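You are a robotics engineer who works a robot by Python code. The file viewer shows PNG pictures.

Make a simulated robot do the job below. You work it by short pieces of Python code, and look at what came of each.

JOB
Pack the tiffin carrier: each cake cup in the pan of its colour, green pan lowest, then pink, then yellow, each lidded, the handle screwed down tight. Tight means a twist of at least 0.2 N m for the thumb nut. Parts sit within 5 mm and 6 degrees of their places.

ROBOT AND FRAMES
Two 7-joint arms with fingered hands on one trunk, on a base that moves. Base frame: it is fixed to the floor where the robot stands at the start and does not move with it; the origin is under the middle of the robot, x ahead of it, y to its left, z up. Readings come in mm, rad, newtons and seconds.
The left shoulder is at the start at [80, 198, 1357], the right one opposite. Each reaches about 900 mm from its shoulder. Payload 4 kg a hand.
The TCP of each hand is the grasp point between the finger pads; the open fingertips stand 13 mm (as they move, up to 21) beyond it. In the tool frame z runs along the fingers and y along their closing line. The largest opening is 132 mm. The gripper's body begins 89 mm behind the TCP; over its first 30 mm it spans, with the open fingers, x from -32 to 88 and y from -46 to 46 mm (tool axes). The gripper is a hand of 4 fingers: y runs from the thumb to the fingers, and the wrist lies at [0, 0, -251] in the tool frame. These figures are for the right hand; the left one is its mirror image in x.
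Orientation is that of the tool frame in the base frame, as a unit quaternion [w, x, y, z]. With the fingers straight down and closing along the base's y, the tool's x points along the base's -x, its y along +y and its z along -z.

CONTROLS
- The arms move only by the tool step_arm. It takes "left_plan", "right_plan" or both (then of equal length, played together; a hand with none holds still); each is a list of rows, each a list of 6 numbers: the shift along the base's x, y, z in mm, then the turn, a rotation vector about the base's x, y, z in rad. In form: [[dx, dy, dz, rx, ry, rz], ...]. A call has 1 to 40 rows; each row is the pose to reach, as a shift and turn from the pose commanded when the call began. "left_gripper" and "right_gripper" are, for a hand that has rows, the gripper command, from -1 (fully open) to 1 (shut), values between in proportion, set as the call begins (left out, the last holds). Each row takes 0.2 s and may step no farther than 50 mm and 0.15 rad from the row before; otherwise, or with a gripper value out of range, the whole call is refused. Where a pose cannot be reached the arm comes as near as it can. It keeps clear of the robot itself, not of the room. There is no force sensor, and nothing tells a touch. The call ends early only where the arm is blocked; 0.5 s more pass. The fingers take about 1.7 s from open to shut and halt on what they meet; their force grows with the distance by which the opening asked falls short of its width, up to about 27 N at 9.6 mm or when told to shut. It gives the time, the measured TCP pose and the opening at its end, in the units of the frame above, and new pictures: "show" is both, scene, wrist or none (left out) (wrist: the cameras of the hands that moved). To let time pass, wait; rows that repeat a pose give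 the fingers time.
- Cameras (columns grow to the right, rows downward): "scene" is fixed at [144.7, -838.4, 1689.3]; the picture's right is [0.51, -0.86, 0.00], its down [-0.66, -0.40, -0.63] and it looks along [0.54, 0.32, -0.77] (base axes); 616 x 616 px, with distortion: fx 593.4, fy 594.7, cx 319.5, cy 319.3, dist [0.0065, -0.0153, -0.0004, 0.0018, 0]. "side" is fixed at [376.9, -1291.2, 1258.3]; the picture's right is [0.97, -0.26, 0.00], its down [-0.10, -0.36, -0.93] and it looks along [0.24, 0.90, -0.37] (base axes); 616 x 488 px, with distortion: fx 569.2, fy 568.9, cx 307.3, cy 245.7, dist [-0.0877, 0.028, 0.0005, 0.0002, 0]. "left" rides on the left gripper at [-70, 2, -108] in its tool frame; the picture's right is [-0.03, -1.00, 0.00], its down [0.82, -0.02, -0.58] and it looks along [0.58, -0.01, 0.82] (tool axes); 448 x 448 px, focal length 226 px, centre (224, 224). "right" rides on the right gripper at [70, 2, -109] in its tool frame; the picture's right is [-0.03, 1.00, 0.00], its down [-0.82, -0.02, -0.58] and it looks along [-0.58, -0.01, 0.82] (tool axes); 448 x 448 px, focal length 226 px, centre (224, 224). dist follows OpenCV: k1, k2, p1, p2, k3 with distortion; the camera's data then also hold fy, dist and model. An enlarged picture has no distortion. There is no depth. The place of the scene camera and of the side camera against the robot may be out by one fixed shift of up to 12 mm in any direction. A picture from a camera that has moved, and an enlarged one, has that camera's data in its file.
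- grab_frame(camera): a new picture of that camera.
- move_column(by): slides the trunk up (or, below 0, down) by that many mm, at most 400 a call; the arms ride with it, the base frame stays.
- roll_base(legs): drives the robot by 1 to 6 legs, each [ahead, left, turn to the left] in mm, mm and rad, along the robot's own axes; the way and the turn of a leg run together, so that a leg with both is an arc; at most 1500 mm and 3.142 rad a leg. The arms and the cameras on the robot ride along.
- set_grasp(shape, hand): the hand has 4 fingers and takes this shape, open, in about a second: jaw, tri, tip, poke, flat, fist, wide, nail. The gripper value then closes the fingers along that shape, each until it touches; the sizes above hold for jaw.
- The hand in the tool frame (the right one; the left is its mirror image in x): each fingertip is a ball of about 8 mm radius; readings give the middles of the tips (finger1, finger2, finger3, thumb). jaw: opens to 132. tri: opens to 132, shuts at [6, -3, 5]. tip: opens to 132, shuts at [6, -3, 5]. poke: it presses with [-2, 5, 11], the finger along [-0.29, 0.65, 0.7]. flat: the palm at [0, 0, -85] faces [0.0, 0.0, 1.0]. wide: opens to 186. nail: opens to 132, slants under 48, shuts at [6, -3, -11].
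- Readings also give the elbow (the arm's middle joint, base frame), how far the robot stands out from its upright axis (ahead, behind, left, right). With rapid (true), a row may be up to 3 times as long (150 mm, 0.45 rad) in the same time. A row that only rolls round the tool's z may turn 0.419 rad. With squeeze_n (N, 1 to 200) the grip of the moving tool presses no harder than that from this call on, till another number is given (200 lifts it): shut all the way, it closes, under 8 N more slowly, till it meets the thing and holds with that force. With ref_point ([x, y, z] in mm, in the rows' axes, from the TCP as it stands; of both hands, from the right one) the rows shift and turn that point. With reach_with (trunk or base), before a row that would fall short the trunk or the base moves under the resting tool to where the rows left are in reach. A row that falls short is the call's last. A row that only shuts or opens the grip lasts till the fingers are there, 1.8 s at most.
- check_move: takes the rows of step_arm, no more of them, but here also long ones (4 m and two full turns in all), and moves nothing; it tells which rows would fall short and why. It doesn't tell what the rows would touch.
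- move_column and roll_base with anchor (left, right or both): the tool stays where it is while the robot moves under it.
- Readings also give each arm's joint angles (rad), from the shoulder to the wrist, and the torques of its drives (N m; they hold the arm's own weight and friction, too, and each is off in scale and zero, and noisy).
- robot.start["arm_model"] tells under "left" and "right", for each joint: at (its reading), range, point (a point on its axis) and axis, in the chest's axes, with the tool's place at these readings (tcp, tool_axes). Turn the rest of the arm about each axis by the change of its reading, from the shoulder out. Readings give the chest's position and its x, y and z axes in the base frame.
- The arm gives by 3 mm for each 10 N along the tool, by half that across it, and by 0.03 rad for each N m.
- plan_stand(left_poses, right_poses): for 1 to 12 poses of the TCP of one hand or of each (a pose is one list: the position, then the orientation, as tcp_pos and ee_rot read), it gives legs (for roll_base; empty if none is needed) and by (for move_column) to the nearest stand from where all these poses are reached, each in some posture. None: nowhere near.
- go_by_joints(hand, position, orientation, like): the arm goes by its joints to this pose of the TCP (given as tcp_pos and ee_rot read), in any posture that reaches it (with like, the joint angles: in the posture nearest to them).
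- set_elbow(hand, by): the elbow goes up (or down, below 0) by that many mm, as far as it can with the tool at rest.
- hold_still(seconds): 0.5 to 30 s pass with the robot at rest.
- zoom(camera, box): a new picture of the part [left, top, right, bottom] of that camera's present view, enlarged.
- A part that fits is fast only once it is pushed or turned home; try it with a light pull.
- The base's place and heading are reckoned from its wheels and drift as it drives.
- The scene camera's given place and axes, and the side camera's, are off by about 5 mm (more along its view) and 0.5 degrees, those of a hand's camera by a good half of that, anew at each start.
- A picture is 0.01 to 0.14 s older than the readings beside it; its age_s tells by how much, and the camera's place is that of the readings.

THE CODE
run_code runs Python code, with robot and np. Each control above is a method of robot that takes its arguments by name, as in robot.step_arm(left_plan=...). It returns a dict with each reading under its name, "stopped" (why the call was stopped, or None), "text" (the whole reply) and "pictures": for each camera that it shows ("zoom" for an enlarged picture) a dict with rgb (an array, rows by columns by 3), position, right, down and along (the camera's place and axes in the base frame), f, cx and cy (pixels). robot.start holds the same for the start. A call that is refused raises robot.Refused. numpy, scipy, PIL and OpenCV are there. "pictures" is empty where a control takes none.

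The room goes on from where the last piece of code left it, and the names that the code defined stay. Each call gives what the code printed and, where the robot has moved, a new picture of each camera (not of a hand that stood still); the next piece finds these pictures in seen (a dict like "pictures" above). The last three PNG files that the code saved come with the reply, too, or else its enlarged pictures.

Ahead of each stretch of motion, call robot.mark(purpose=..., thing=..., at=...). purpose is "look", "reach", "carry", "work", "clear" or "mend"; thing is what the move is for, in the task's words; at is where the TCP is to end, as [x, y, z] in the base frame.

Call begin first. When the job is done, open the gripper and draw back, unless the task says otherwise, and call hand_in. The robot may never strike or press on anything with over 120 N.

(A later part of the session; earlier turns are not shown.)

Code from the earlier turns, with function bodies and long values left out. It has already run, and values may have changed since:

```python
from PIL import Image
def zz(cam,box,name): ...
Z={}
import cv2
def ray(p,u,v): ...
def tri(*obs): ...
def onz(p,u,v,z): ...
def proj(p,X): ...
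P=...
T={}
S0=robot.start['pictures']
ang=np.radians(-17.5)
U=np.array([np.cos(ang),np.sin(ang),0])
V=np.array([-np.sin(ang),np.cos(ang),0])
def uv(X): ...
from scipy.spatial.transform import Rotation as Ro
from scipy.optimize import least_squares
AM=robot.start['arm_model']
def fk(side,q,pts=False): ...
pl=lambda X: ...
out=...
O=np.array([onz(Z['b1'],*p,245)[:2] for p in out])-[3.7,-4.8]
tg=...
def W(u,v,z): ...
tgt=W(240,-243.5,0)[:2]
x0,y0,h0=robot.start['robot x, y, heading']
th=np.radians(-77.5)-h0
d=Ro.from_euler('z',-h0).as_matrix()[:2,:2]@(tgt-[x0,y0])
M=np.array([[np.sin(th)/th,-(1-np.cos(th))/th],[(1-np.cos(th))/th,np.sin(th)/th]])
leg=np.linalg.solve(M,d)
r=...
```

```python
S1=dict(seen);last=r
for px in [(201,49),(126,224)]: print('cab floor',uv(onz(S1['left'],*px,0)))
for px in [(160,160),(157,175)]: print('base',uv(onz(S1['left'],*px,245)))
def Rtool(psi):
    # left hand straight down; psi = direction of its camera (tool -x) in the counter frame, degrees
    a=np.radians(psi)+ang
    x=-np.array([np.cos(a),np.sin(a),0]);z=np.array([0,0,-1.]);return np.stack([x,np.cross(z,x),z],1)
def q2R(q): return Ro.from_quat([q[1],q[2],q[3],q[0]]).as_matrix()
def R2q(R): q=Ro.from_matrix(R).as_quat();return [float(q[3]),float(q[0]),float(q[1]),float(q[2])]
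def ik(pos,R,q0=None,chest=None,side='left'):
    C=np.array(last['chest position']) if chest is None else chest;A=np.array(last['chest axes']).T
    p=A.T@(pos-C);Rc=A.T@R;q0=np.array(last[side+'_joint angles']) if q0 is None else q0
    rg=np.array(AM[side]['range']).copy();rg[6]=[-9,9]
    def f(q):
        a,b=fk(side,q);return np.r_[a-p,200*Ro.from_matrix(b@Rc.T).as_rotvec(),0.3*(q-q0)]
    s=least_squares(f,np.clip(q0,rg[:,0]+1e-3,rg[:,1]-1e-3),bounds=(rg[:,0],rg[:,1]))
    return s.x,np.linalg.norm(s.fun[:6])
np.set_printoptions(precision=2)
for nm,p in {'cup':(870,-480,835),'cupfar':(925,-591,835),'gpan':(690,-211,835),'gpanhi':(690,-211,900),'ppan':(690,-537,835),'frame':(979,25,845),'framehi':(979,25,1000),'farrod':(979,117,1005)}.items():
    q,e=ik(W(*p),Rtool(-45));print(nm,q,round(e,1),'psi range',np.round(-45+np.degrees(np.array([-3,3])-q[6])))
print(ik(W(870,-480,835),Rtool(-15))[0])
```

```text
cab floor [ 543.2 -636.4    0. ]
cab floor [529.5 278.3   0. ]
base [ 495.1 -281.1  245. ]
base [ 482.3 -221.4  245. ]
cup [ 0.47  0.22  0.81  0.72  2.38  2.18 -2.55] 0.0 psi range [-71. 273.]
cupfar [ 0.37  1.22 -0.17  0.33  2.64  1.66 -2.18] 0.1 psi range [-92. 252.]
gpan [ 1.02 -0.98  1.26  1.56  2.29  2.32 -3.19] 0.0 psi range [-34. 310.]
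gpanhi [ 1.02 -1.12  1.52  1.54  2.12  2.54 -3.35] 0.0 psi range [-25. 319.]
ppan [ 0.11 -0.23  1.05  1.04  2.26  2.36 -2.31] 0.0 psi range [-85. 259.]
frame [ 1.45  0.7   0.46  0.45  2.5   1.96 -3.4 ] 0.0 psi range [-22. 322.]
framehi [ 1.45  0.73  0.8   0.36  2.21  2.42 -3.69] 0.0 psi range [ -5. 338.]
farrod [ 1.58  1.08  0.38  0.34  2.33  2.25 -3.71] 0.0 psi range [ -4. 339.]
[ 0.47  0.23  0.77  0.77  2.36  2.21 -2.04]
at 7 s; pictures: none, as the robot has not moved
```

```python
np.set_printoptions(precision=1)
def pose_of(r,side='left'): return np.array(r[side+'_tcp_pos'],float),q2R(r[side+'_ee_rot'])
def psi_of(R):
    x=-R[:,0];return np.degrees(np.arctan2(x[1],x[0])-ang)
p_,R_=pose_of(last)
cmd={'p':p_.copy(),'psi':psi_of(R_)}
LOG=[]
def rows_for(wps,step=42,dpsi=8.2,blend=15,slow_end=None,slow_start=None,ease=True):
    """wps: list of (pos,psi); a rounded, eased path from the commanded pose"""
    pts=[np.r_[cmd['p'],cmd['psi']]]+[np.r_[p,a] for p,a in wps]
    dense=[pts[0]]
    for i in range(1,len(pts)):
        b=pts[i]
        if i<len(pts)-1 and blend>0:
            a,c=pts[i-1],pts[i+1];la=np.linalg.norm((b-a)[:3]);lc=np.linalg.norm((c-b)[:3])
            fa=min(blend/max(la,1e-6),.45);fc=min(blend/max(lc,1e-6),.45)
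            s_,e_=b+(a-b)*fa,b+(c-b)*fc
            dense+=list(np.linspace(dense[-1],s_,60)[1:])
            dense+=[(1-t)**2*s_+2*t*(1-t)*b+t*t*e_ for t in np.linspace(0,1,20)[1:]]
        else: dense+=list(np.linspace(dense[-1],b,60)[1:])
    D=np.array(dense);dd=np.diff(D,axis=0);ds=np.linalg.norm(dd[:,:3],axis=1)
    s=np.cumsum(ds)-ds/2;Ltot=ds.sum();v=np.full(len(ds),float(step))
    if ease: v=np.minimum(v,np.minimum(np.sqrt(64+2*14*s),np.sqrt(36+2*12*(Ltot-s))))
    if slow_end: v=np.where(Ltot-s<slow_end[0],np.minimum(v,slow_end[1]),v)
    if slow_start: v=np.where(s<slow_start[0],np.minimum(v,slow_start[1]),v)
    dt=np.maximum(ds/v,abs(dd[:,3])/dpsi)+1e-9;t=np.r_[0,np.cumsum(dt)];n=max(1,int(np.ceil(t[-1]-1e-3)))
    Q=np.stack([np.interp(np.linspace(0,t[-1],n+1)[1:],t,D[:,k]) for k in range(4)],1)
    return [[float(x) for x in (*(q[:3]-cmd['p']),0,0,np.radians(q[3]-cmd['psi']))] for q in Q]
def play(rows,g=None,show=None,quiet=False,**kw):
    global last
    if g is not None: kw['left_gripper']=float(g)
    if show: kw['show']=show
    r=robot.step_arm(left_plan=rows,**kw);last=r
    cmd['p']=cmd['p']+rows[-1][:3];cmd['psi']+=np.degrees(rows[-1][5])
    p,R=pose_of(r);LOG.append(r)
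    odd=[l for l in r['text'].split('\n') if not l.split(':')[0] in r]
    if not quiet or r['stopped'] or odd:
        print('t',r['time_s'],'n',len(rows),'uvz',uv(p),'err',uv(p-cmd['p']),'dpsi',round((psi_of(R)-cmd['psi']+180)%360-180,1),'tilt',np.degrees(uv(R[:,2])[:2]),'w',r['left_gripper_width'],'chest',r['chest position'][2],r['stopped'],odd)
    if r['stopped']: raise RuntimeError(r['text'])
    return r
def go(wps,g=None,show=None,squeeze_n=None,quiet=False,**kw):
    ex={} if squeeze_n is None else {'squeeze_n':squeeze_n}
    return play(rows_for(wps,**kw),g,show,quiet,**ex)
def gw(w): return float(np.clip(1-w/66.,-1,1))
c=T['c00'].copy();c[2]=915
rows=rows_for([(W(560,-540,930),-20),(c,45)],blend=80)
print(len(rows),robot.check_move(left_plan=rows)['text'])
robot.mark(purpose='reach',thing='green cake cup',at=c.round().tolist())
r=play(rows,g=gw(56));print(r['text'])
```

```text
15 every row is in reach
left fingertips at the last pose, as now bent (base frame): [[660.0, -554.0, 911.0], [628.0, -571.0, 911.0], [696.0, -702.0, 911.0], [728.0, -686.0, 911.0]]
t 10.1 n 15 uvz [ 836.  -394.9  916. ] err [0.6 1.4 1. ] dpsi 0.0 tilt [-0.4  0.2] w 56.4 chest 1297.2 None []
time_s: 10.1
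left_tcp_pos: [678.6, -628.0, 916.0]
left_ee_rot: [-0.002, -0.238, 0.971, 0.003]
left_gripper_width: 56.4
left_shape: tip
left_fingertips: [[-17.4, 36.2, 5.1], [17.7, 36.0, 4.1], [17.7, -35.5, 4.2], [-17.1, -36.7, 4.9]]
left_joint angles: [0.59, -0.159, 1.227, 0.904, 2.072, 2.608, -1.403]
left_joint torques: [0.3, 11.09, 11.16, 6.59, -0.15, 0.18, 0.08]
left_elbow: [463.5, -424.8, 1082.2]
right_tcp_pos: [-217.3, -675.9, 934.6]
right_ee_rot: [-0.001, 0.624, 0.782, 0.0]
right_gripper_width: 131.9
right_shape: jaw
right_fingertips: [[19.0, 74.2, 4.6], [-18.4, 74.3, 4.7], [-17.9, -73.9, 5.0], [18.1, -74.5, 4.8]]
right_joint angles: [0.873, -0.703, 1.484, 1.276, 1.861, 2.847, -0.583]
right_joint torques: [0.15, 4.14, 17.14, 8.18, -0.06, -0.04, -0.01]
right_elbow: [-43.5, -444.0, 1076.4]
left joints allow a turn about the tool's z of: [1.745, -4.538]
trunk travel left (down, up): [-692.0, 148.0]
robot x, y, heading: [151.0, -295.9, -1.348]
stands out: [513.0, 275.0, 532.0, 526.0]
chest position: [153.1, -296.5, 1297.2]
chest axes: [[0.2226, -0.9749, -0.0013], [0.9749, 0.2226, -0.0002], [0.0005, -0.0013, 1.0]]
at 10 s; pictures: scene, left, side
```

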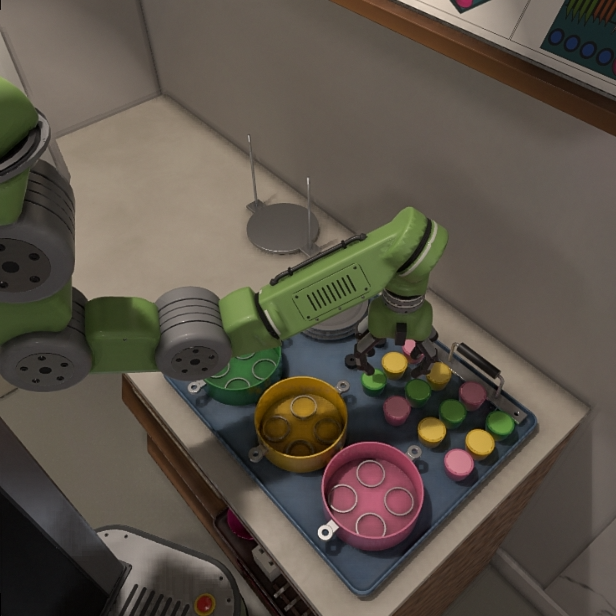

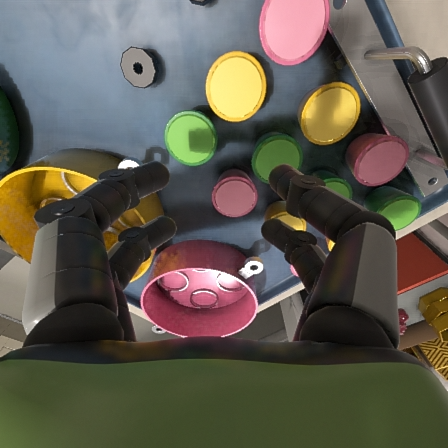

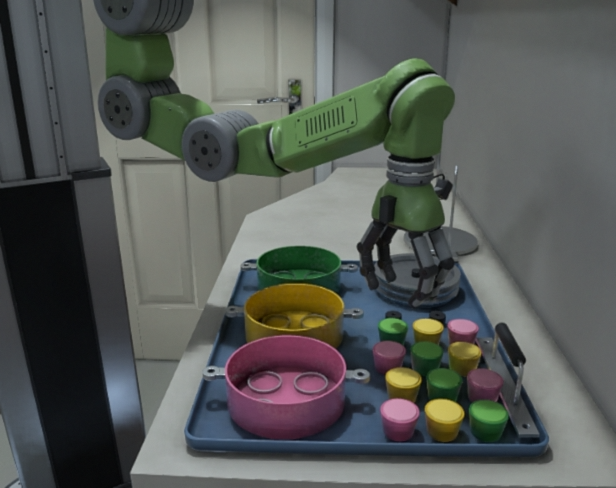

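```python
S2=dict(seen);r2=last
Z['h1']=zz('scene',[345,295,448,398],'a');Z['h2']=zz('side',[345,205,475,315],'b');Z['l1']=zz('left',[110,20,370,280],'c')
```

```text
at 10 s; pictures: a.png, b.png, c.png
```

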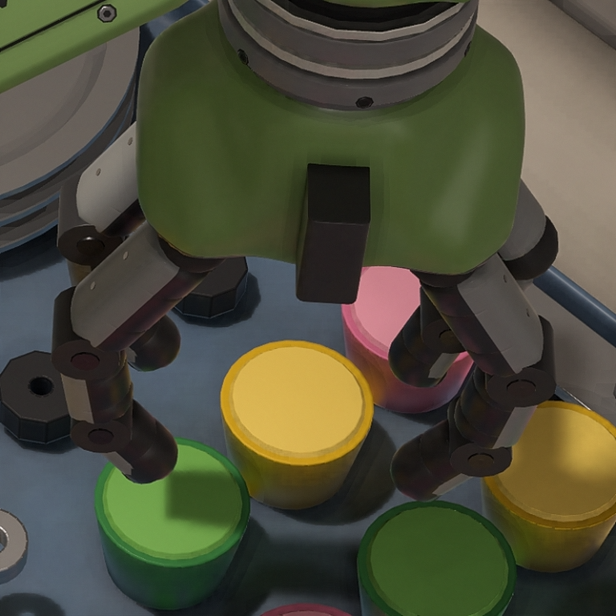

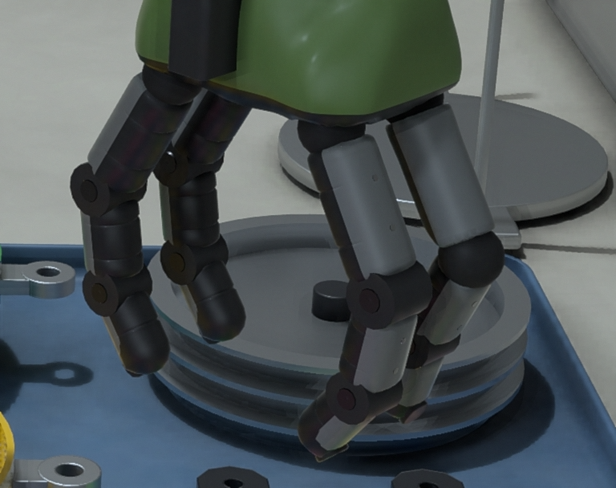

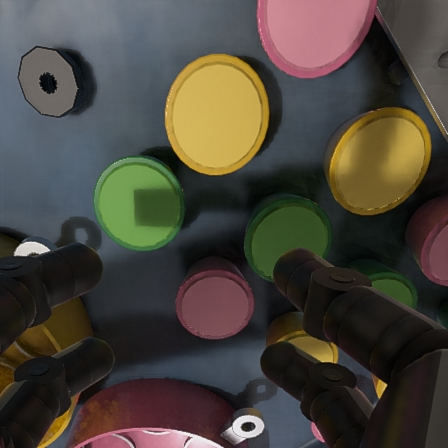

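```python
CAM={'scene':np.zeros(6),'side':np.zeros(6),'left':np.zeros(6)}   # shift (mm), turn (rad), in the camera's own axes
def corr(p,cam,x=None):
    x=CAM[cam] if x is None else x
    A=np.stack([p['right'],p['down'],p['along']],1);u_,_,vt=np.linalg.svd(A);A=u_@vt
    B=A@Ro.from_rotvec(x[3:]).as_matrix()
    q=dict(p);q['position']=np.array(p['position'])+A@x[:3];q['right'],q['down'],q['along']=B.T
    return q
def tips(r):
    p,R=pose_of(r);return p+np.array(r['left_fingertips'])@R.T
OBS=[]  # cam, pic, name or point, u, v, sigma (mm at the thing)
for k,o in P.items():
    for a,u_,v_ in o: OBS.append(['scene' if a[0]=='s' else 'side',Z[a],k,u_,v_,0.6])
for k,px in {'c00':(190,137),'c01':(236,86),'c10':(235,195),'c12':(330,113),'c11':(277,157),'c22':(377,157),'nut2':(137,68),'p_earF':(254,267),'h2':(432,181)}.items():
    OBS.append(['left',S2['left'],k,*px,1.5])
tp=tips(r2)
for i,px in {0:(153,345),1:(152,457),2:(417,470),3:(415,362)}.items(): OBS.append(['scene',Z['h1'],tp[i],*px,1.2])
for i,px in {0:(220,318),1:(145,352),2:(322,432)}.items(): OBS.append(['side',Z['h2'],tp[i],*px,1.2])
LM={k:v.copy() for k,v in T.items()}
G=np.zeros(6)
def ba(OBS,same=(),verbose=True,vert=(('rodA_top','rodA_bot'),('rodB_top','rodB_bot'))):
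    global G
    names=sorted({o[2] for o in OBS if isinstance(o[2],str)});ix={n:i for i,n in enumerate(names)}
    x0=np.r_[CAM['scene'],CAM['side'],CAM['left'],G,np.concatenate([LM[n] for n in names])]
    grp={}
    for i,o in enumerate(OBS): grp.setdefault((o[0],id(o[1])),[]).append(i)
    def f(x,raw=False):
        C={'scene':x[:6],'side':x[6:12],'left':x[12:18]};g=x[18:24];X=x[24:].reshape(-1,3)
        E=np.zeros((len(OBS),2))
        for (cam,_),ii in grp.items():
            p=corr(OBS[ii[0]][1],cam,C[cam])
            Xs=np.array([X[ix[OBS[i][2]]] if isinstance(OBS[i][2],str) else OBS[i][2] for i in ii])
            dep=(Xs-p['position'])@p['along']
            E[ii]=(proj(p,Xs)-np.array([OBS[i][3:5] for i in ii]))*(dep/p['f'])[:,None]
        if raw: return E
        out=[(E/np.array([o[5] for o in OBS])[:,None]).ravel()]
        for cam in ('scene','side'):
            p0=S0[cam];A=np.stack([p0['right'],p0['down'],p0['along']],1)
            sh=g[:3]+np.cross([0,0,g[5]],p0['position']-np.array([150,-300,0]))
            out+=[(C[cam][:3]-A.T@sh)/np.array([4,4,7]),(C[cam][3:]-A.T@np.array([0,0,g[5]]))/0.007]
        out+=[g/np.array([30,30,7,1,1,.04]),C['left'][:3]/2.2,C['left'][3:]/0.004]
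        for s_ in same:
            z=np.array([X[ix[n]][2] for n in s_ if n in ix]);out.append((z-z.mean())/0.15)
        for a,b in vert:
            if a in ix and b in ix: out.append((X[ix[a]]-X[ix[b]])[:2]/0.2)
        return np.concatenate(out)
    s=least_squares(f,x0,x_scale=np.where((np.arange(len(x0))<24)&(np.arange(len(x0))%6>2),.001,1),loss='soft_l1',f_scale=2)
    x=s.x;CAM['scene'],CAM['side'],CAM['left'],G=x[:6],x[6:12],x[12:18],x[18:24]
    for n in names: LM[n]=x[24:].reshape(-1,3)[ix[n]]
    E=f(x,True);cov=np.linalg.pinv(s.jac.T@s.jac);sd=np.sqrt(np.diag(cov))[24:].reshape(-1,3)
    if verbose:
        for c in CAM: print(c,CAM[c][:3],np.degrees(CAM[c][3:]).round(2).tolist(),'rms',np.sqrt((E[[o[0]==c for o in OBS]]**2).mean()).round(2))
        print('G',G[:3],np.degrees(G[5]),'median sd',np.median(sd,0))
        print('big',[(o[0],o[2] if isinstance(o[2],str) else 'tip',e.round(1).tolist()) for o,e in zip(OBS,E) if np.linalg.norm(e)>2.2*o[5]])
    return E
cups=['c%d%d'%(i,j) for i in range(4) for j in range(3)]
ears=[c+'_ear'+e for c in 'gyp' for e in 'NF']
SAME=[cups,ears,['rodA_top','rodB_top'],['rodA_bot','rodB_bot'],['h1','h2'],['nut1','nut2']]
E=ba(OBS,SAME)
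for k in LM: print(k,uv(LM[k]),uv(LM[k]-T[k]))
```

```text
scene [-8.4 -8.9 14.9] [0.33, -0.94, -0.79] rms 0.45
side [ 7.  -5.  16.8] [0.02, -1.13, -0.24] rms 0.32
left [ 3.9  3.3 -4.9] [-0.04, 0.2, 0.11] rms 1.1
G [-4.4 13.5 -2.2] 1.0525768557688566 median sd [1.5 1.5 1.3]
big [('left', 'c22', [2.9, 2.8])]
rodA_top [965.1 158.  995.5] [-14.1  37.6  -3.4]
rodB_top [968.5 -27.7 995.4] [-10.4  36.1  -3.7]
rodA_bot [965.1 158.  813. ] [-13.6  40.5  -6.2]
rodB_bot [968.6 -27.7 813. ] [-10.   39.1  -6.7]
knob [ 884.6 -182.6  845.2] [-8.  35.1 -6.1]
nut1 [ 906.2 -300.2  821.9] [-5.  35.6 -7.5]
nut2 [ 836.8 -302.5  821.9] [-6.3 33.  -6.4]
g_earN [ 584.9 -185.3  848.9] [-10.6  26.3  -3.8]
g_earF [ 771.6 -179.6  848.9] [-9.4 31.4 -4.7]
y_earN [ 590.5 -350.3  848.9] [-7.4 25.6 -4.1]
y_earF [ 776.7 -345.   848.9] [-6.  31.  -5.6]
p_earN [ 593.4 -511.3  848.9] [-4.3 25.  -4.4]
p_earF [ 780.2 -506.7  848.9] [-2.7 30.6 -6.7]
h1 [ 966.7 -373.7  819. ] [-2.2 37.3 -9.2]
h2 [ 972.  -560.2  819. ] [  2.4  36.3 -11.3]
c00 [ 830.6 -363.4  836.5] [-4.9 32.8 -6.6]
c01 [ 882.2 -362.2  836.5] [-4.1 34.4 -7.3]
c02 [ 933.6 -360.9  836.5] [-3.5 35.6 -7.4]
c10 [ 821.  -428.7  836.5] [-3.3 32.9 -8. ]
c11 [ 872.8 -426.8  836.5] [-2.6 34.4 -8.4]
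c12 [ 923.9 -426.1  836.5] [-1.9 35.5 -8.6]
c20 [ 834.6 -493.4  836.5] [-1.8 32.9 -8.6]
c21 [ 886.2 -492.2  836.5] [-0.9 34.4 -9.1]
c22 [ 937.3 -490.8  836.5] [  0.2  36.3 -10.1]
c30 [ 824.5 -558.6  836.5] [-0.4 32.6 -9.6]
c31 [ 876.4 -557.3  836.5] [  0.5  33.9 -10. ]
c32 [ 927.9 -555.8  836.5] [  1.8  35.6 -11.2]
p_ringFL [ 716.2 -478.4  813.4] [-3.9 29.3 -6.8]
p_ringNL [ 655.9 -480.1  813.2] [-4.4 27.5 -6. ]
at 10 s; pictures: none, as the robot has not moved
```

```python
from scipy.ndimage import map_coordinates,gaussian_filter1d
def polar(p,c,rs,th):
    X=np.stack([c[0]+np.outer(np.cos(th),rs),c[1]+np.outer(np.sin(th),rs),np.full((len(th),len(rs)),c[2])],-1)
    px=proj(p,X.reshape(-1,3));h,w=p['rgb'].shape[:2]
    im=np.stack([map_coordinates(p['rgb'][:,:,k].astype(float),[px[:,1]-.5,px[:,0]-.5],order=1,mode='nearest') for k in range(3)],-1).reshape(len(th),len(rs),3)
    ins=((px[:,0]>2)&(px[:,0]<w-2)&(px[:,1]>2)&(px[:,1]<h-2)).reshape(len(th),len(rs)).all(1)
    return im,ins
def circ_ransac(Pt,r0,dr,tol):
    rng=np.random.default_rng(0);best=None
    def lsq(Q):
        s=np.linalg.lstsq(np.c_[2*Q,np.ones(len(Q))],(Q**2).sum(1),rcond=None)[0];return s[:2],np.sqrt(max(s[2]+s[:2]@s[:2],0))
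    m=Pt.mean(0);Pt=Pt-m
    for _ in range(300):
        c,r=lsq(Pt[rng.choice(len(Pt),3,replace=False)])
        if abs(r-r0)>dr: continue
        k=abs(np.linalg.norm(Pt-c,axis=1)-r)<tol
        if best is None or k.sum()>best.sum(): best=k
    if best is None: return None
    for _ in range(2):
        c,r=lsq(Pt[best]);best=abs(np.linalg.norm(Pt-c,axis=1)-r)<tol
    return c+m,r,best
def fitc(p,c,r0,search=3,sign=0,n=120,tol=.25,dr=1.2,arc=None,mode='edge'):
    """circle in the level plane through c; sign -1: brighter inside, +1: brighter outside, 0: any colour step"""
    c=np.array(c,float)
    for it,sr in enumerate((search,min(search,1.2))):
        th=np.linspace(0,2*np.pi,n,endpoint=False) if arc is None else np.radians(np.linspace(*arc,n))+ang
        rs=np.arange(max(r0-sr,.3),r0+sr,.05);im,ins=polar(p,c,rs,th)
        g=gaussian_filter1d(im,4,axis=1,order=1,mode='nearest')
        sc=np.linalg.norm(g,axis=2) if sign==0 else sign*g.sum(2)
        j=sc.argmax(1);k=ins&(j>1)&(j<len(rs)-2)&(sc.max(1)>.12)
        if k.sum()<12: return None
        Pt=(c[:2]+np.c_[np.cos(th),np.sin(th)]*rs[j][:,None])[k]
        o=circ_ransac(Pt,r0,dr,tol)
        if o is None: return None
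        c[:2]=o[0];r0=o[1]
    return c,r0,o[2].sum()/n
def draw(p,circs=(),pts=(),name=None,scale=1):
    im=cv2.resize(p['rgb'],None,fx=scale,fy=scale,interpolation=cv2.INTER_CUBIC).copy()
    for c,r_,*col in circs:
        th=np.linspace(0,2*np.pi,90);px=(proj(p,np.array(c)+r_*np.c_[np.cos(th),np.sin(th),0*th])*scale-.5)
        cv2.polylines(im,[(px*16).round().astype(np.int32)],False,col[0] if col else (0,255,255),1,cv2.LINE_AA,4)
    for X in pts:
        px=proj(p,X)[0]*scale-.5;cv2.drawMarker(im,(int(round(px[0])),int(round(px[1]))),(255,0,0),cv2.MARKER_CROSS,9,1)
    if name: Image.fromarray(im).save(name+'.png')
    return im
def zat(cam,X,half,minpx=None):
    """enlarged picture round a point"""
    full=robot.grab_frame(camera=cam)['pictures'][cam];p=corr(full,cam);h,w=full['rgb'].shape[:2]
    u_,v_=proj(p,X)[0];s=half*p['f']/((X-p['position'])@p['along']);s=max(s,w/12);sv=s*h/w
    u_=np.clip(u_,s,w-s);v_=np.clip(v_,sv,h-sv)
    return robot.zoom(camera=cam,box=[float(u_-s),float(v_-sv),float(u_+s),float(v_+sv)])['pictures']['zoom']
for key,cam in (('s7','scene'),('d3','side'),('l1','left')):
    p=corr(Z[key],cam);cs=[]
    for k in cups:
        o=fitc(p,LM[k],17.5,search=3.5,sign=-1,dr=1.5)
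        if o: cs.append((o[0],o[1]));print(key,k,uv(o[0]-LM[k])[:2],round(o[1],2),round(o[2],2))
    draw(p,cs,name='o'+key,scale=2 if key=='l1' else 1.5)
```

```text
s7 c00 [0.9 0.4] 18.78 0.92
s7 c01 [0.9 0.5] 18.78 1.0
s7 c02 [1.1 0.6] 18.78 0.99
s7 c10 [ 0.3 -0.1] 18.77 1.0
s7 c11 [ 0.2 -0.6] 18.78 0.97
s7 c12 [0.8 0. ] 18.79 1.0
s7 c20 [ 0.4 -0.5] 18.78 1.0
s7 c21 [ 0.5 -0.2] 18.8 0.97
s7 c22 [ 1.1 -0.3] 18.8 0.97
s7 c30 [ 0.4 -1. ] 18.79 1.0
s7 c31 [ 0.2 -1. ] 18.79 1.0
s7 c32 [ 0.4 -1.1] 18.81 0.98
d3 c00 [0.5 2. ] 18.86 0.72
d3 c01 [0.7 2.4] 19.18 0.67
d3 c02 [0.9 2.3] 18.98 0.68
d3 c10 [0.  1.2] 18.86 0.7
d3 c11 [-0.1  0.7] 18.88 0.73
d3 c12 [0.7 1.6] 19.13 0.68
d3 c20 [0.3 0.6] 18.84 0.84
d3 c21 [0.4 0.8] 18.87 0.88
d3 c22 [0.9 0.6] 18.86 0.79
d3 c30 [ 0.3 -0.1] 18.88 0.94
d3 c31 [ 0.2 -0.2] 18.86 0.93
d3 c32 [ 0.3 -0.3] 18.87 0.95
l1 c00 [-1.4 -2. ] 18.91 0.71
l1 c01 [-1.  -1.6] 18.93 1.0
l1 c02 [-0.4 -1.4] 18.97 0.51
l1 c10 [-1.9 -3.1] 18.98 0.81
l1 c11 [-1.7 -3.3] 18.85 0.58
l1 c12 [-0.8 -2.7] 19.01 0.77
l1 c20 [-1.6 -4.2] 18.91 0.38
l1 c21 [ 0.  -3.7] 17.84 0.39
l1 c22 [ 0.8 -4.9] 20.24 0.24
l1 c30 [2.7 0.6] 17.83 0.18
l1 c31 [0.9 2. ] 17.8 0.18
at 10 s; pictures: os7.png, od3.png, ol1.png
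```

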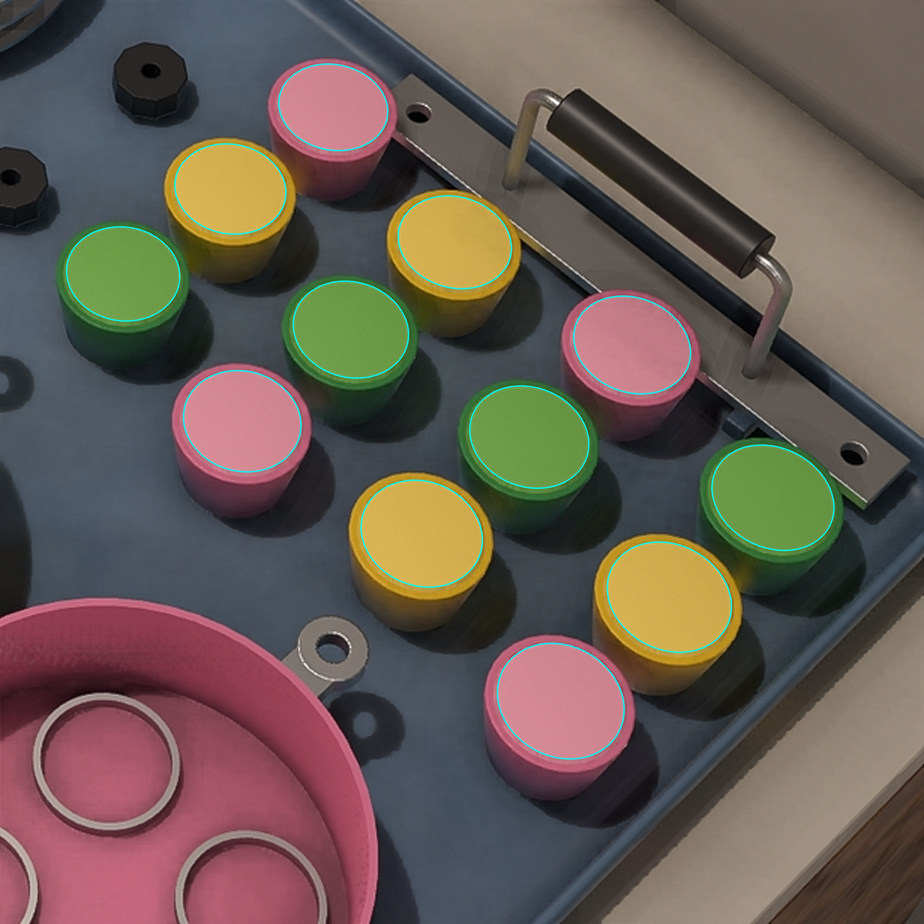

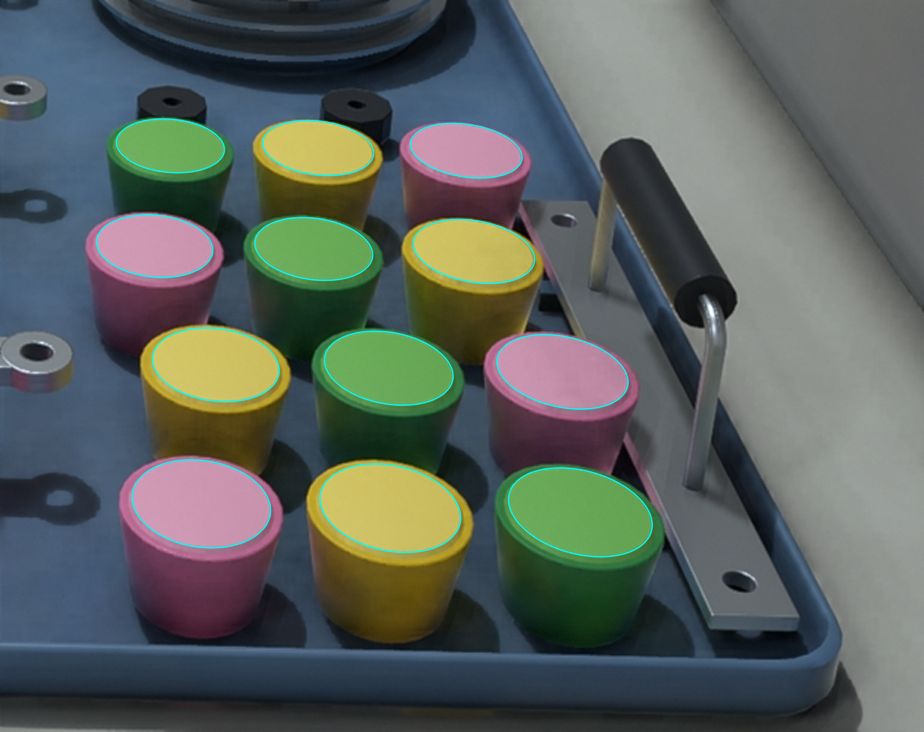

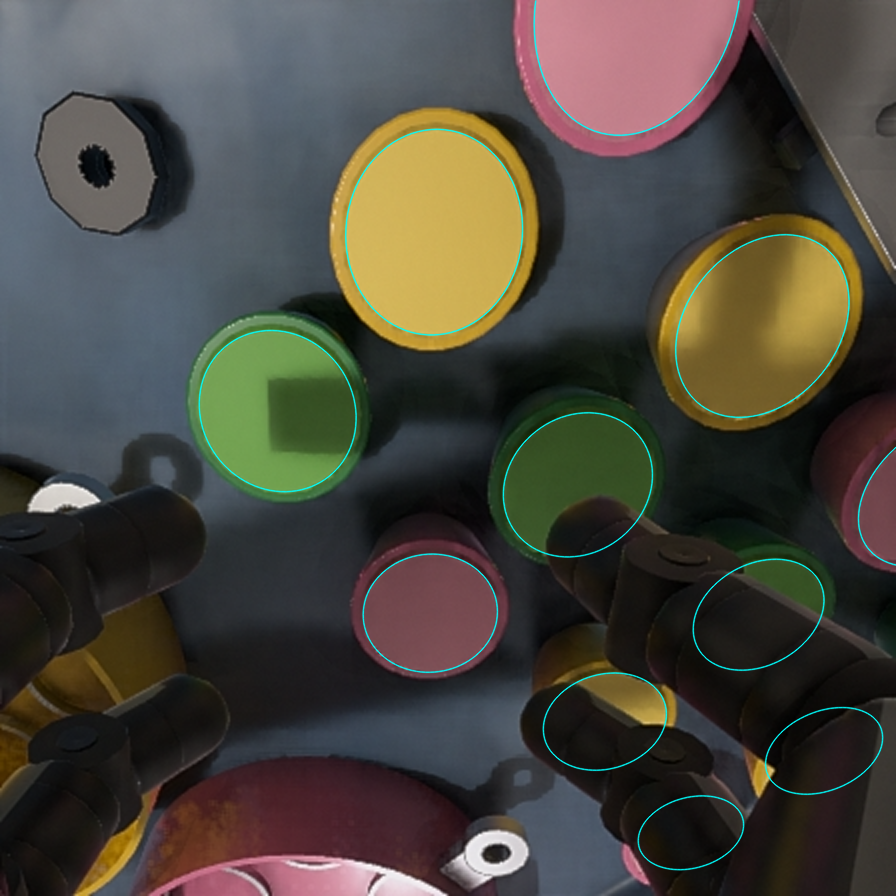

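```python
OB=[]
def addc(cam,pic,name,r0,sig=.25,minq=.45,c=None,**kw):
    p=corr(pic,cam);o=fitc(p,LM[name] if c is None else c,r0,**kw)
    if o and o[2]>=minq:
        OB.append([cam,pic,name,*proj(p,o[0])[0],sig]);return o
    print('  no fit',cam,name,None if not o else round(o[2],2))
for key,cam in (('s7','scene'),('d3','side')):
    for k in cups: addc(cam,Z[key],k,18.8,sign=-1,search=3.5)
for k in cups[:6]: addc('left',Z['l1'],k,18.9,sign=-1,search=4.5)
Z['l2']=zz('left',[290,100,448,258],'x')
for k in ('c22','c32'): addc('left',Z['l2'],k,18.9,sign=-1,search=5,minq=.3,sig=.4,c=LM[k]+W(-1,-4,0))
ov={}
for k,keys in {'g_earN':('s4','d5'),'g_earF':('s4','d5'),'y_earN':('s5','d5'),'y_earF':('s5','d5'),'p_earN':('s6','d4'),'p_earF':('s6','d4')}.items():
    for key in keys:
        cam='scene' if key[0]=='s' else 'side'
        px=[o[1:] for o in P[k] if o[0]==key][0];c=onz(corr(Z[key],cam),*px,LM[k][2])
        o=addc(cam,Z[key],k,4.6,sign=1,search=2,c=c,sig=.3,minq=.35)
        if o: ov.setdefault(key,[]).append(o[:2]);print(k,key,round(o[1],2),round(o[2],2),uv(o[0]-c)[:2])
for k in ('rodA_top','rodB_top','rodA_bot','rodB_bot','knob','nut1','nut2','h1','h2'):
    for a,u_,v_ in P[k]: OB.append(['scene' if a[0]=='s' else 'side',Z[a],k,u_,v_,0.7])
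OB+=[['left',Z['l1'],'nut2',48.7,83,.4],['left',Z['l1'],'p_earF',248,426.5,.5]]
OB+=[o for o in OBS if not isinstance(o[2],str)]
E=ba(OB,SAME)
p=corr(Z['l1'],'left')
def ball(p,X,rad=8):
    d=X-p['position'];d/=np.linalg.norm(d);a=np.cross(d,[0,1,0]);a/=np.linalg.norm(a);b=np.cross(d,a);th=np.linspace(0,2*np.pi,60)
    return X+rad*(np.outer(np.cos(th),a)+np.outer(np.sin(th),b))
def drawl(p,lines,name=None,scale=1,col=(0,255,255)):
    im=cv2.resize(p['rgb'],None,fx=scale,fy=scale,interpolation=cv2.INTER_CUBIC).copy()
    for X in lines: cv2.polylines(im,[((proj(p,X)*scale-.5)*16).round().astype(np.int32)],False,col,1,cv2.LINE_AA,4)
    if name: Image.fromarray(im).save(name+'.png')
    return im
def bright(p,gam=.6):
    q=dict(p);q['rgb']=(255*(p['rgb']/255.)**gam).astype(np.uint8);return q
for key,cam,n in (('l1','left','a'),('h1','scene','b'),('h2','side','c')):
    p=corr(Z[key],cam);drawl(bright(p),[ball(p,X) for X in tp],n,2 if cam=='left' else 1.5)
```

```text
g_earN s4 5.03 0.98 [-0.3 -0.7]
g_earN d5 4.46 0.67 [ 0.2 -1.7]
g_earF s4 5.0 0.94 [-1.  -1.4]
g_earF d5 4.39 0.68 [-0.6 -1.8]
y_earN s5 5.1 0.96 [-0.1 -0.3]
y_earN d5 4.62 0.82 [ 0.2 -1. ]
y_earF s5 5.03 0.98 [-0.2 -0.6]
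y_earF d5 4.64 0.72 [ 0.1 -1. ]
p_earN s6 5.14 0.9 [-0.2 -0.6]
p_earN d4 4.65 0.83 [ 0.5 -0.6]
p_earF s6 5.01 0.98 [-0.4 -0.3]
p_earF d4 4.72 0.77 [-0.  -0.7]
scene [ -7.4 -11.2  14.5] [0.19, -1.0, -0.87] rms 0.44
side [ 7.2 -6.  17.6] [-0.06, -1.16, -0.33] rms 0.31
left [ 4.3  1.7 -5.5] [-0.05, 0.06, 0.03] rms 0.1
G [-3.8 13.7 -1.3] 1.1009483548307166 median sd [1.1 1.4 1.2]
big []
at 10 s; pictures: a.png, b.png, c.png
```

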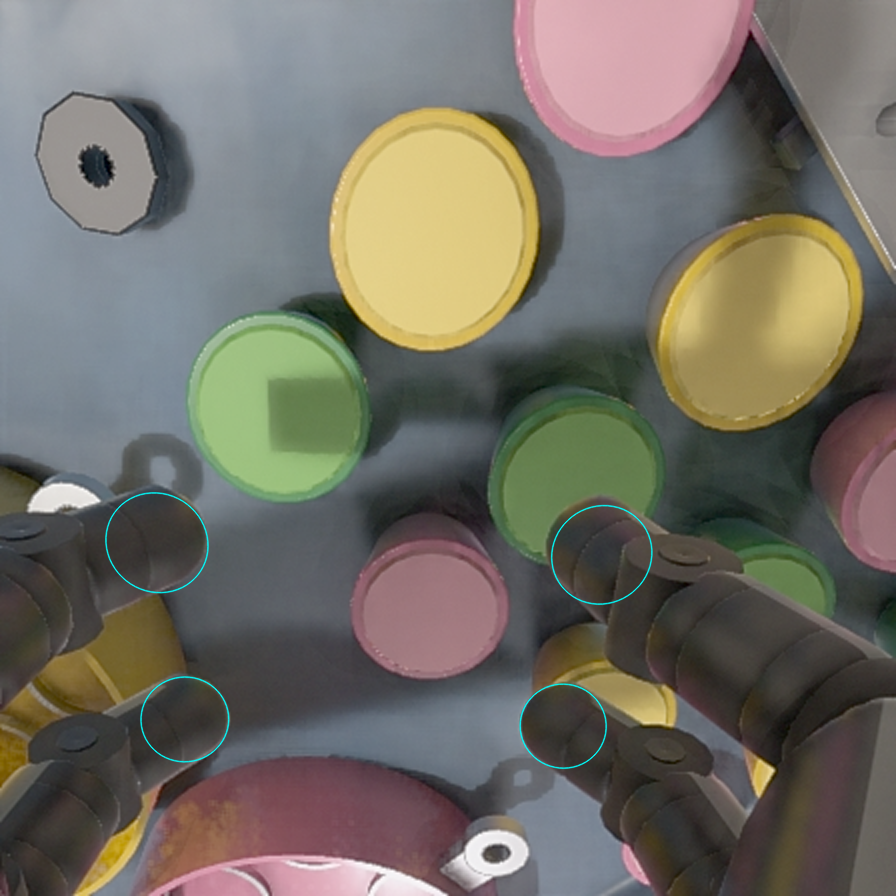

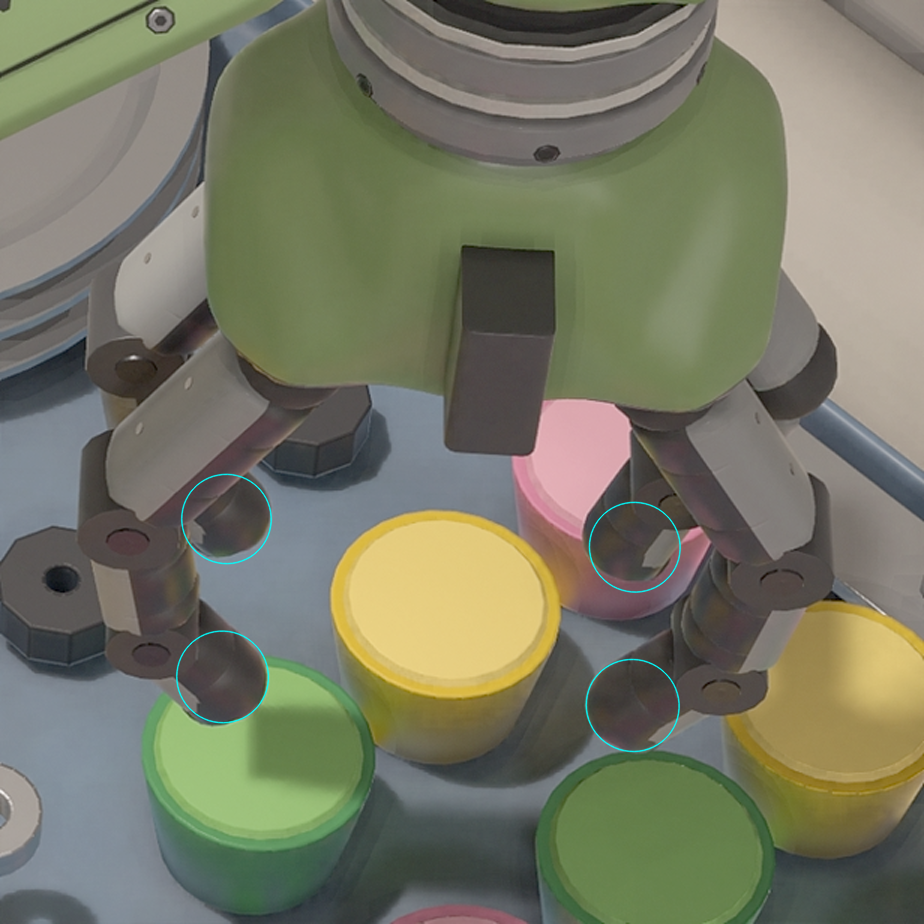

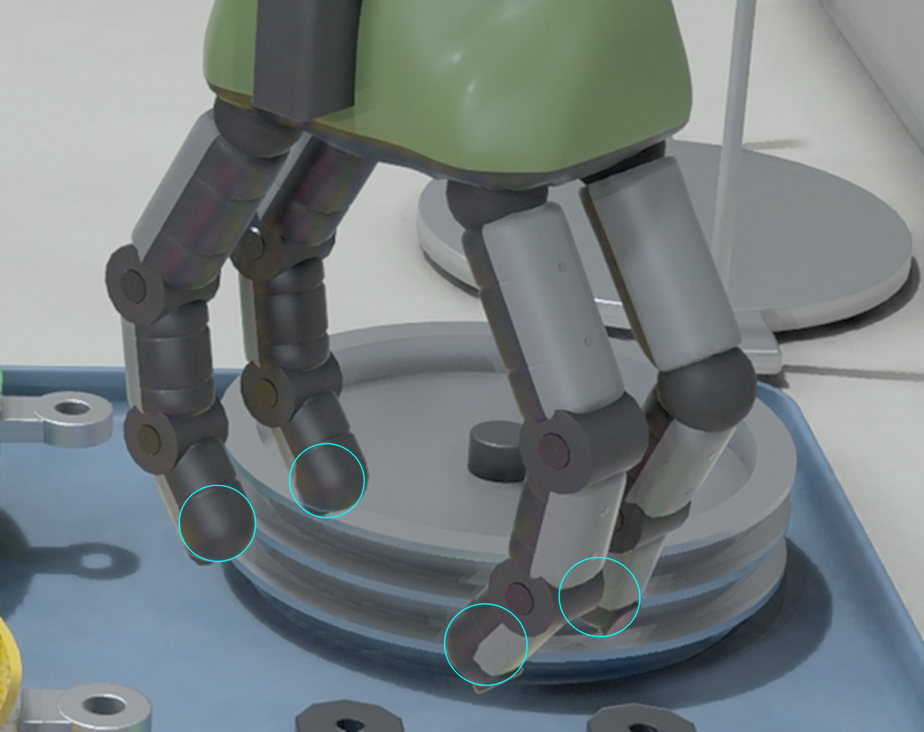

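```python
OB=[o for o in OB if isinstance(o[2],str)]
for i,px in {0:(155,537),1:(186,717),2:(563,725),3:(598,547)}.items(): OB.append(['left',Z['l1'],tp[i],px[0]/2,px[1]/2,.6])
for i,px in {0:(226,513),1:(222,677),2:(632,705),3:(630,538)}.items(): OB.append(['scene',Z['h1'],tp[i],px[0]/1.5,px[1]/1.5,.7])
for i,px in {0:(330,477),1:(217,523),2:(484,644)}.items(): OB.append(['side',Z['h2'],tp[i],px[0]/1.5,px[1]/1.5,.7])
E=ba(OB,SAME)
def C_(key): return corr(Z[key],{'s':'scene','d':'side','l':'left'}[key[0]])
def tri2(*obs): return tri(*[(C_(k),a,b) for k,a,b in obs])
Z['s_h']=Z['h1'];Z['d_h']=Z['h2']
pp,RR=pose_of(r2)
for nm,a,b in [('f2 PIP',(127,540),(133,286)),('f2 DIP',(151,654),(149,439)),('f3 PIP',(781,582),(554,452)),('f3 DIP',(721,687),(519,599)),('f1 PIP',(135,367),(254,243))]:
    X,e=tri2(('s_h',a[0]/1.5,a[1]/1.5),('d_h',b[0]/1.5,b[1]/1.5));print(nm,RR.T@(X-pp),e)
PAN={}
for c,ks,kd in (('g','s4','d5'),('y','s5','d5'),('p','s6','d4')):
    m=(LM[c+'_earN']+LM[c+'_earF'])/2;d=LM[c+'_earF']-LM[c+'_earN']
    print(c,'centre',uv(m),'ear span',np.linalg.norm(d).round(2),'dir',np.degrees(np.arctan2(d@V,d@U)).round(2))
    for r0,sg in ((71.5,-1),(69,1)):
        for z in (852,856):
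            for key in (ks,kd):
                o=fitc(C_(key),[m[0],m[1],z],r0,search=3,sign=sg,dr=2)
                if o: print('   rim',key,z,uv(o[0]-m)[:2],round(o[1],2),round(o[2],2))
```

```text
scene [ -7.5 -10.9  17. ] [0.16, -0.96, -0.86] rms 0.26
side [ 7.1 -5.6 19.4] [-0.07, -1.15, -0.31] rms 0.25
left [ 4.5  2.4 -4.6] [-0.02, 0.05, 0.05] rms 0.22
G [-3.2 14.5 -2.2] 1.0824552006789228 median sd [0.7 0.9 0.6]
big []
f2 PIP [ 26.9  54.7 -46. ] [0.1, 0.1]
f2 DIP [ 26.4  48.8 -13.1] [0.2, 0.2]
f3 PIP [ 26.5 -53.5 -46.2] [0.1, 0.1]
f3 DIP [ 25.6 -48.1 -13.2] [0.2, 0.2]
f1 PIP [-10.   54.7 -45.9] [0.3, 0.3]
g centre [ 677.7 -185.   848.4] ear span 185.61 dir 1.6
   rim s4 852 [0.3 3.2] 72.68 0.46
   rim d5 852 [-0.7  2. ] 71.37 0.22
   rim s4 856 [-0.3  1.1] 73.22 0.58
   rim d5 856 [-0.   0.4] 71.31 0.39
   rim s4 852 [0.1 2.5] 69.61 0.38
   rim d5 852 [-0.3  3.6] 68.43 0.22
   rim s4 856 [0.6 1.1] 71.4 0.95
   rim d5 856 [0.3 2.9] 71.02 0.55
y centre [ 683.7 -349.   848.4] ear span 185.74 dir 1.58
   rim s5 852 [1.4 1. ] 72.67 0.46
   rim d5 852 [ 0.8 -1.9] 70.11 0.28
   rim s5 856 [0.5 0.7] 73.97 0.68
   rim d5 856 [-0.   2.5] 74.23 0.95
   rim s5 852 [1.9 2.6] 71.78 0.41
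   rim d5 852 [1.4 2.1] 68.33 0.28
   rim s5 856 [0.6 0.7] 71.55 0.99
   rim d5 856 [-0.2  2.7] 71.66 0.92
p centre [ 687.1 -509.7  848.4] ear span 185.98 dir 1.57
   rim s6 852 [0.6 0.5] 72.88 0.44
   rim d4 852 [-1.8  6.2] 73.07 0.42
   rim s6 856 [0.5 0.4] 74.1 0.77
   rim d4 856 [0.7 1.7] 73.68 0.43
   rim s6 852 [1.8 1.5] 71.81 0.49
   rim d4 852 [2.7 0.1] 68.05 0.28
   rim s6 856 [0.6 0.4] 71.64 0.99
   rim d4 856 [0.2 1.8] 71.52 0.82
at 10 s; pictures: none, as the robot has not moved
```

```python
def fit2(keys,c,r0,**kw):
    out=[];rs=[]
    for key in keys:
        p=C_(key);o=fitc(p,c,r0,**kw)
        if o: out.append((p,*proj(p,o[0])[0]));rs.append((round(o[1],2),round(o[2],2)))
    if len(out)<2: return None,rs
    X,e=tri(*out);return X,rs,e
for c,ks,kd in (('g','s4','d5'),('y','s5','d5'),('p','s6','d4')):
    m=(LM[c+'_earN']+LM[c+'_earF'])/2
    X,rs,e=fit2((ks,kd),[m[0],m[1],857],71.6,search=1.5,sign=1);print(c,'rim',uv(X),rs,e)
    for a in (45,135,225,315):
        c0=m+W(42.5*np.cos(np.radians(a+1.6)),42.5*np.sin(np.radians(a+1.6)),0);c0[2]=812.5
        o=fitc(C_(ks),c0,20.5,search=2,sign=-1,dr=1.5);o2=fitc(C_(ks),c0,18.5,search=2,sign=1,dr=1.5)
        print('   ring',a,[(uv(k[0]-m)[:2],round(k[1],2),round(k[2],2)) for k in (o,o2) if k])
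        if c!='g' and a<180: print('       ',[uv(x) if isinstance(x,np.ndarray) else x for x in fit2((ks,kd),c0,20.5,search=2,sign=-1,dr=1.5)])
for k in ('c30','c31'):
    c0=LM[k];print(k,uv(c0))
    print(' rim',[uv(x) if isinstance(x,np.ndarray) else x for x in fit2(('s7','d3'),c0-[0,0,1.5],22.3,search=1.5,sign=-1)])
p=zat('side',LM['c31']-[0,0,15],45);Z['d6']=p;c0=LM['c31']
draw(bright(C_('d6')),[(c0,18.8),(c0-[0,0,1.5],22.3),(c0-[0,0,31],16.5,(255,0,0)),(c0-[0,0,34],16.5,(0,0,255))],name='a',scale=1.5)
m=(LM['p_earN']+LM['p_earF'])/2
draw(bright(C_('d4')),[([m[0],m[1],z],74) for z in (857,803)]+[([m[0],m[1],806],71.6,(255,0,0))],name='b',scale=1.5);
```

```text
g rim [ 677.8 -184.9  857.4] [(np.float64(71.34), np.float64(0.98)), (np.float64(71.42), np.float64(0.8))] [0.1, 0.1]
   ring 45 [(array([29.8, 31.6]), np.float64(22.12), np.float64(0.87)), (array([29.8, 31.7]), np.float64(19.96), np.float64(1.0))]
   ring 135 [(array([-30.3,  29.9]), np.float64(22.12), np.float64(0.87)), (array([-30.2,  30. ]), np.float64(19.96), np.float64(1.0))]
   ring 225 [(array([-27.6, -29.7]), np.float64(21.09), np.float64(0.31)), (array([-28.6, -30. ]), np.float64(20.08), np.float64(0.62))]
   ring 315 [(array([ 31.3, -28.1]), np.float64(21.96), np.float64(0.59)), (array([ 31.6, -28.2]), np.float64(19.98), np.float64(0.78))]
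y rim [ 683.9 -348.9  857.4] [(np.float64(71.46), np.float64(0.98)), (np.float64(71.51), np.float64(0.89))] [0.0, 0.0]
   ring 45 [(array([29.9, 31.3]), np.float64(22.22), np.float64(1.0)), (array([29.9, 31.3]), np.float64(19.99), np.float64(1.0))]
        [array([ 713.3, -318.1,  813.6]), [(np.float64(22.22), np.float64(1.0)), (np.float64(21.85), np.float64(0.52))], [0.1, 0.1]]
   ring 135 [(array([-30.2,  29.7]), np.float64(22.22), np.float64(1.0)), (array([-30.2,  29.7]), np.float64(19.99), np.float64(1.0))]
        [array([ 653.2, -319.7,  813.4]), [(np.float64(22.22), np.float64(1.0)), (np.float64(21.68), np.float64(0.41))], [0.0, 0.0]]
   ring 225 [(array([-28.5, -30.3]), np.float64(22.17), np.float64(0.44)), (array([-28.6, -30.4]), np.float64(20.04), np.float64(0.62))]
   ring 315 [(array([ 31.6, -28.8]), np.float64(22.17), np.float64(0.8)), (array([ 31.6, -28.7]), np.float64(20.01), np.float64(1.0))]
p rim [ 687.3 -509.7  857.4] [(np.float64(71.57), np.float64(0.99)), (np.float64(71.6), np.float64(0.92))] [0.0, 0.0]
   ring 45 [(array([29.9, 31. ]), np.float64(22.27), np.float64(1.0)), (array([29.9, 31. ]), np.float64(20.02), np.float64(1.0))]
        [array([ 716.5, -479.2,  814.1]), [(np.float64(22.27), np.float64(1.0)), (np.float64(22.36), np.float64(1.0))], [0.0, 0.0]]
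   ring 135 [(array([-30.3,  29.4]), np.float64(22.27), np.float64(0.98)), (array([-30.3,  29.4]), np.float64(20.02), np.float64(1.0))]
        [array([ 656.3, -480.8,  814.1]), [(np.float64(22.27), np.float64(0.98)), (np.float64(22.38), np.float64(0.98))], [0.0, 0.0]]
   ring 225 [(array([-29.6, -29.6]), np.float64(20.84), np.float64(0.48)), (array([-28.6, -30.8]), np.float64(20.04), np.float64(0.75))]
   ring 315 [(array([ 31.6, -29.1]), np.float64(22.27), np.float64(1.0)), (array([ 31.6, -29.1]), np.float64(20.04), np.float64(1.0))]
c30 [ 824.3 -560.4  838.1]
 rim [array([ 824.2, -560.4,  836.7]), [(np.float64(22.16), np.float64(0.98)), (np.float64(22.23), np.float64(0.96))], [0.0, 0.0]]
c31 [ 875.7 -559.   838.2]
 rim [array([ 875.6, -559. ,  836.8]), [(np.float64(22.19), np.float64(0.96)), (np.float64(22.26), np.float64(0.97))], [0.0, 0.0]]
at 10 s; pictures: a.png, b.png
```

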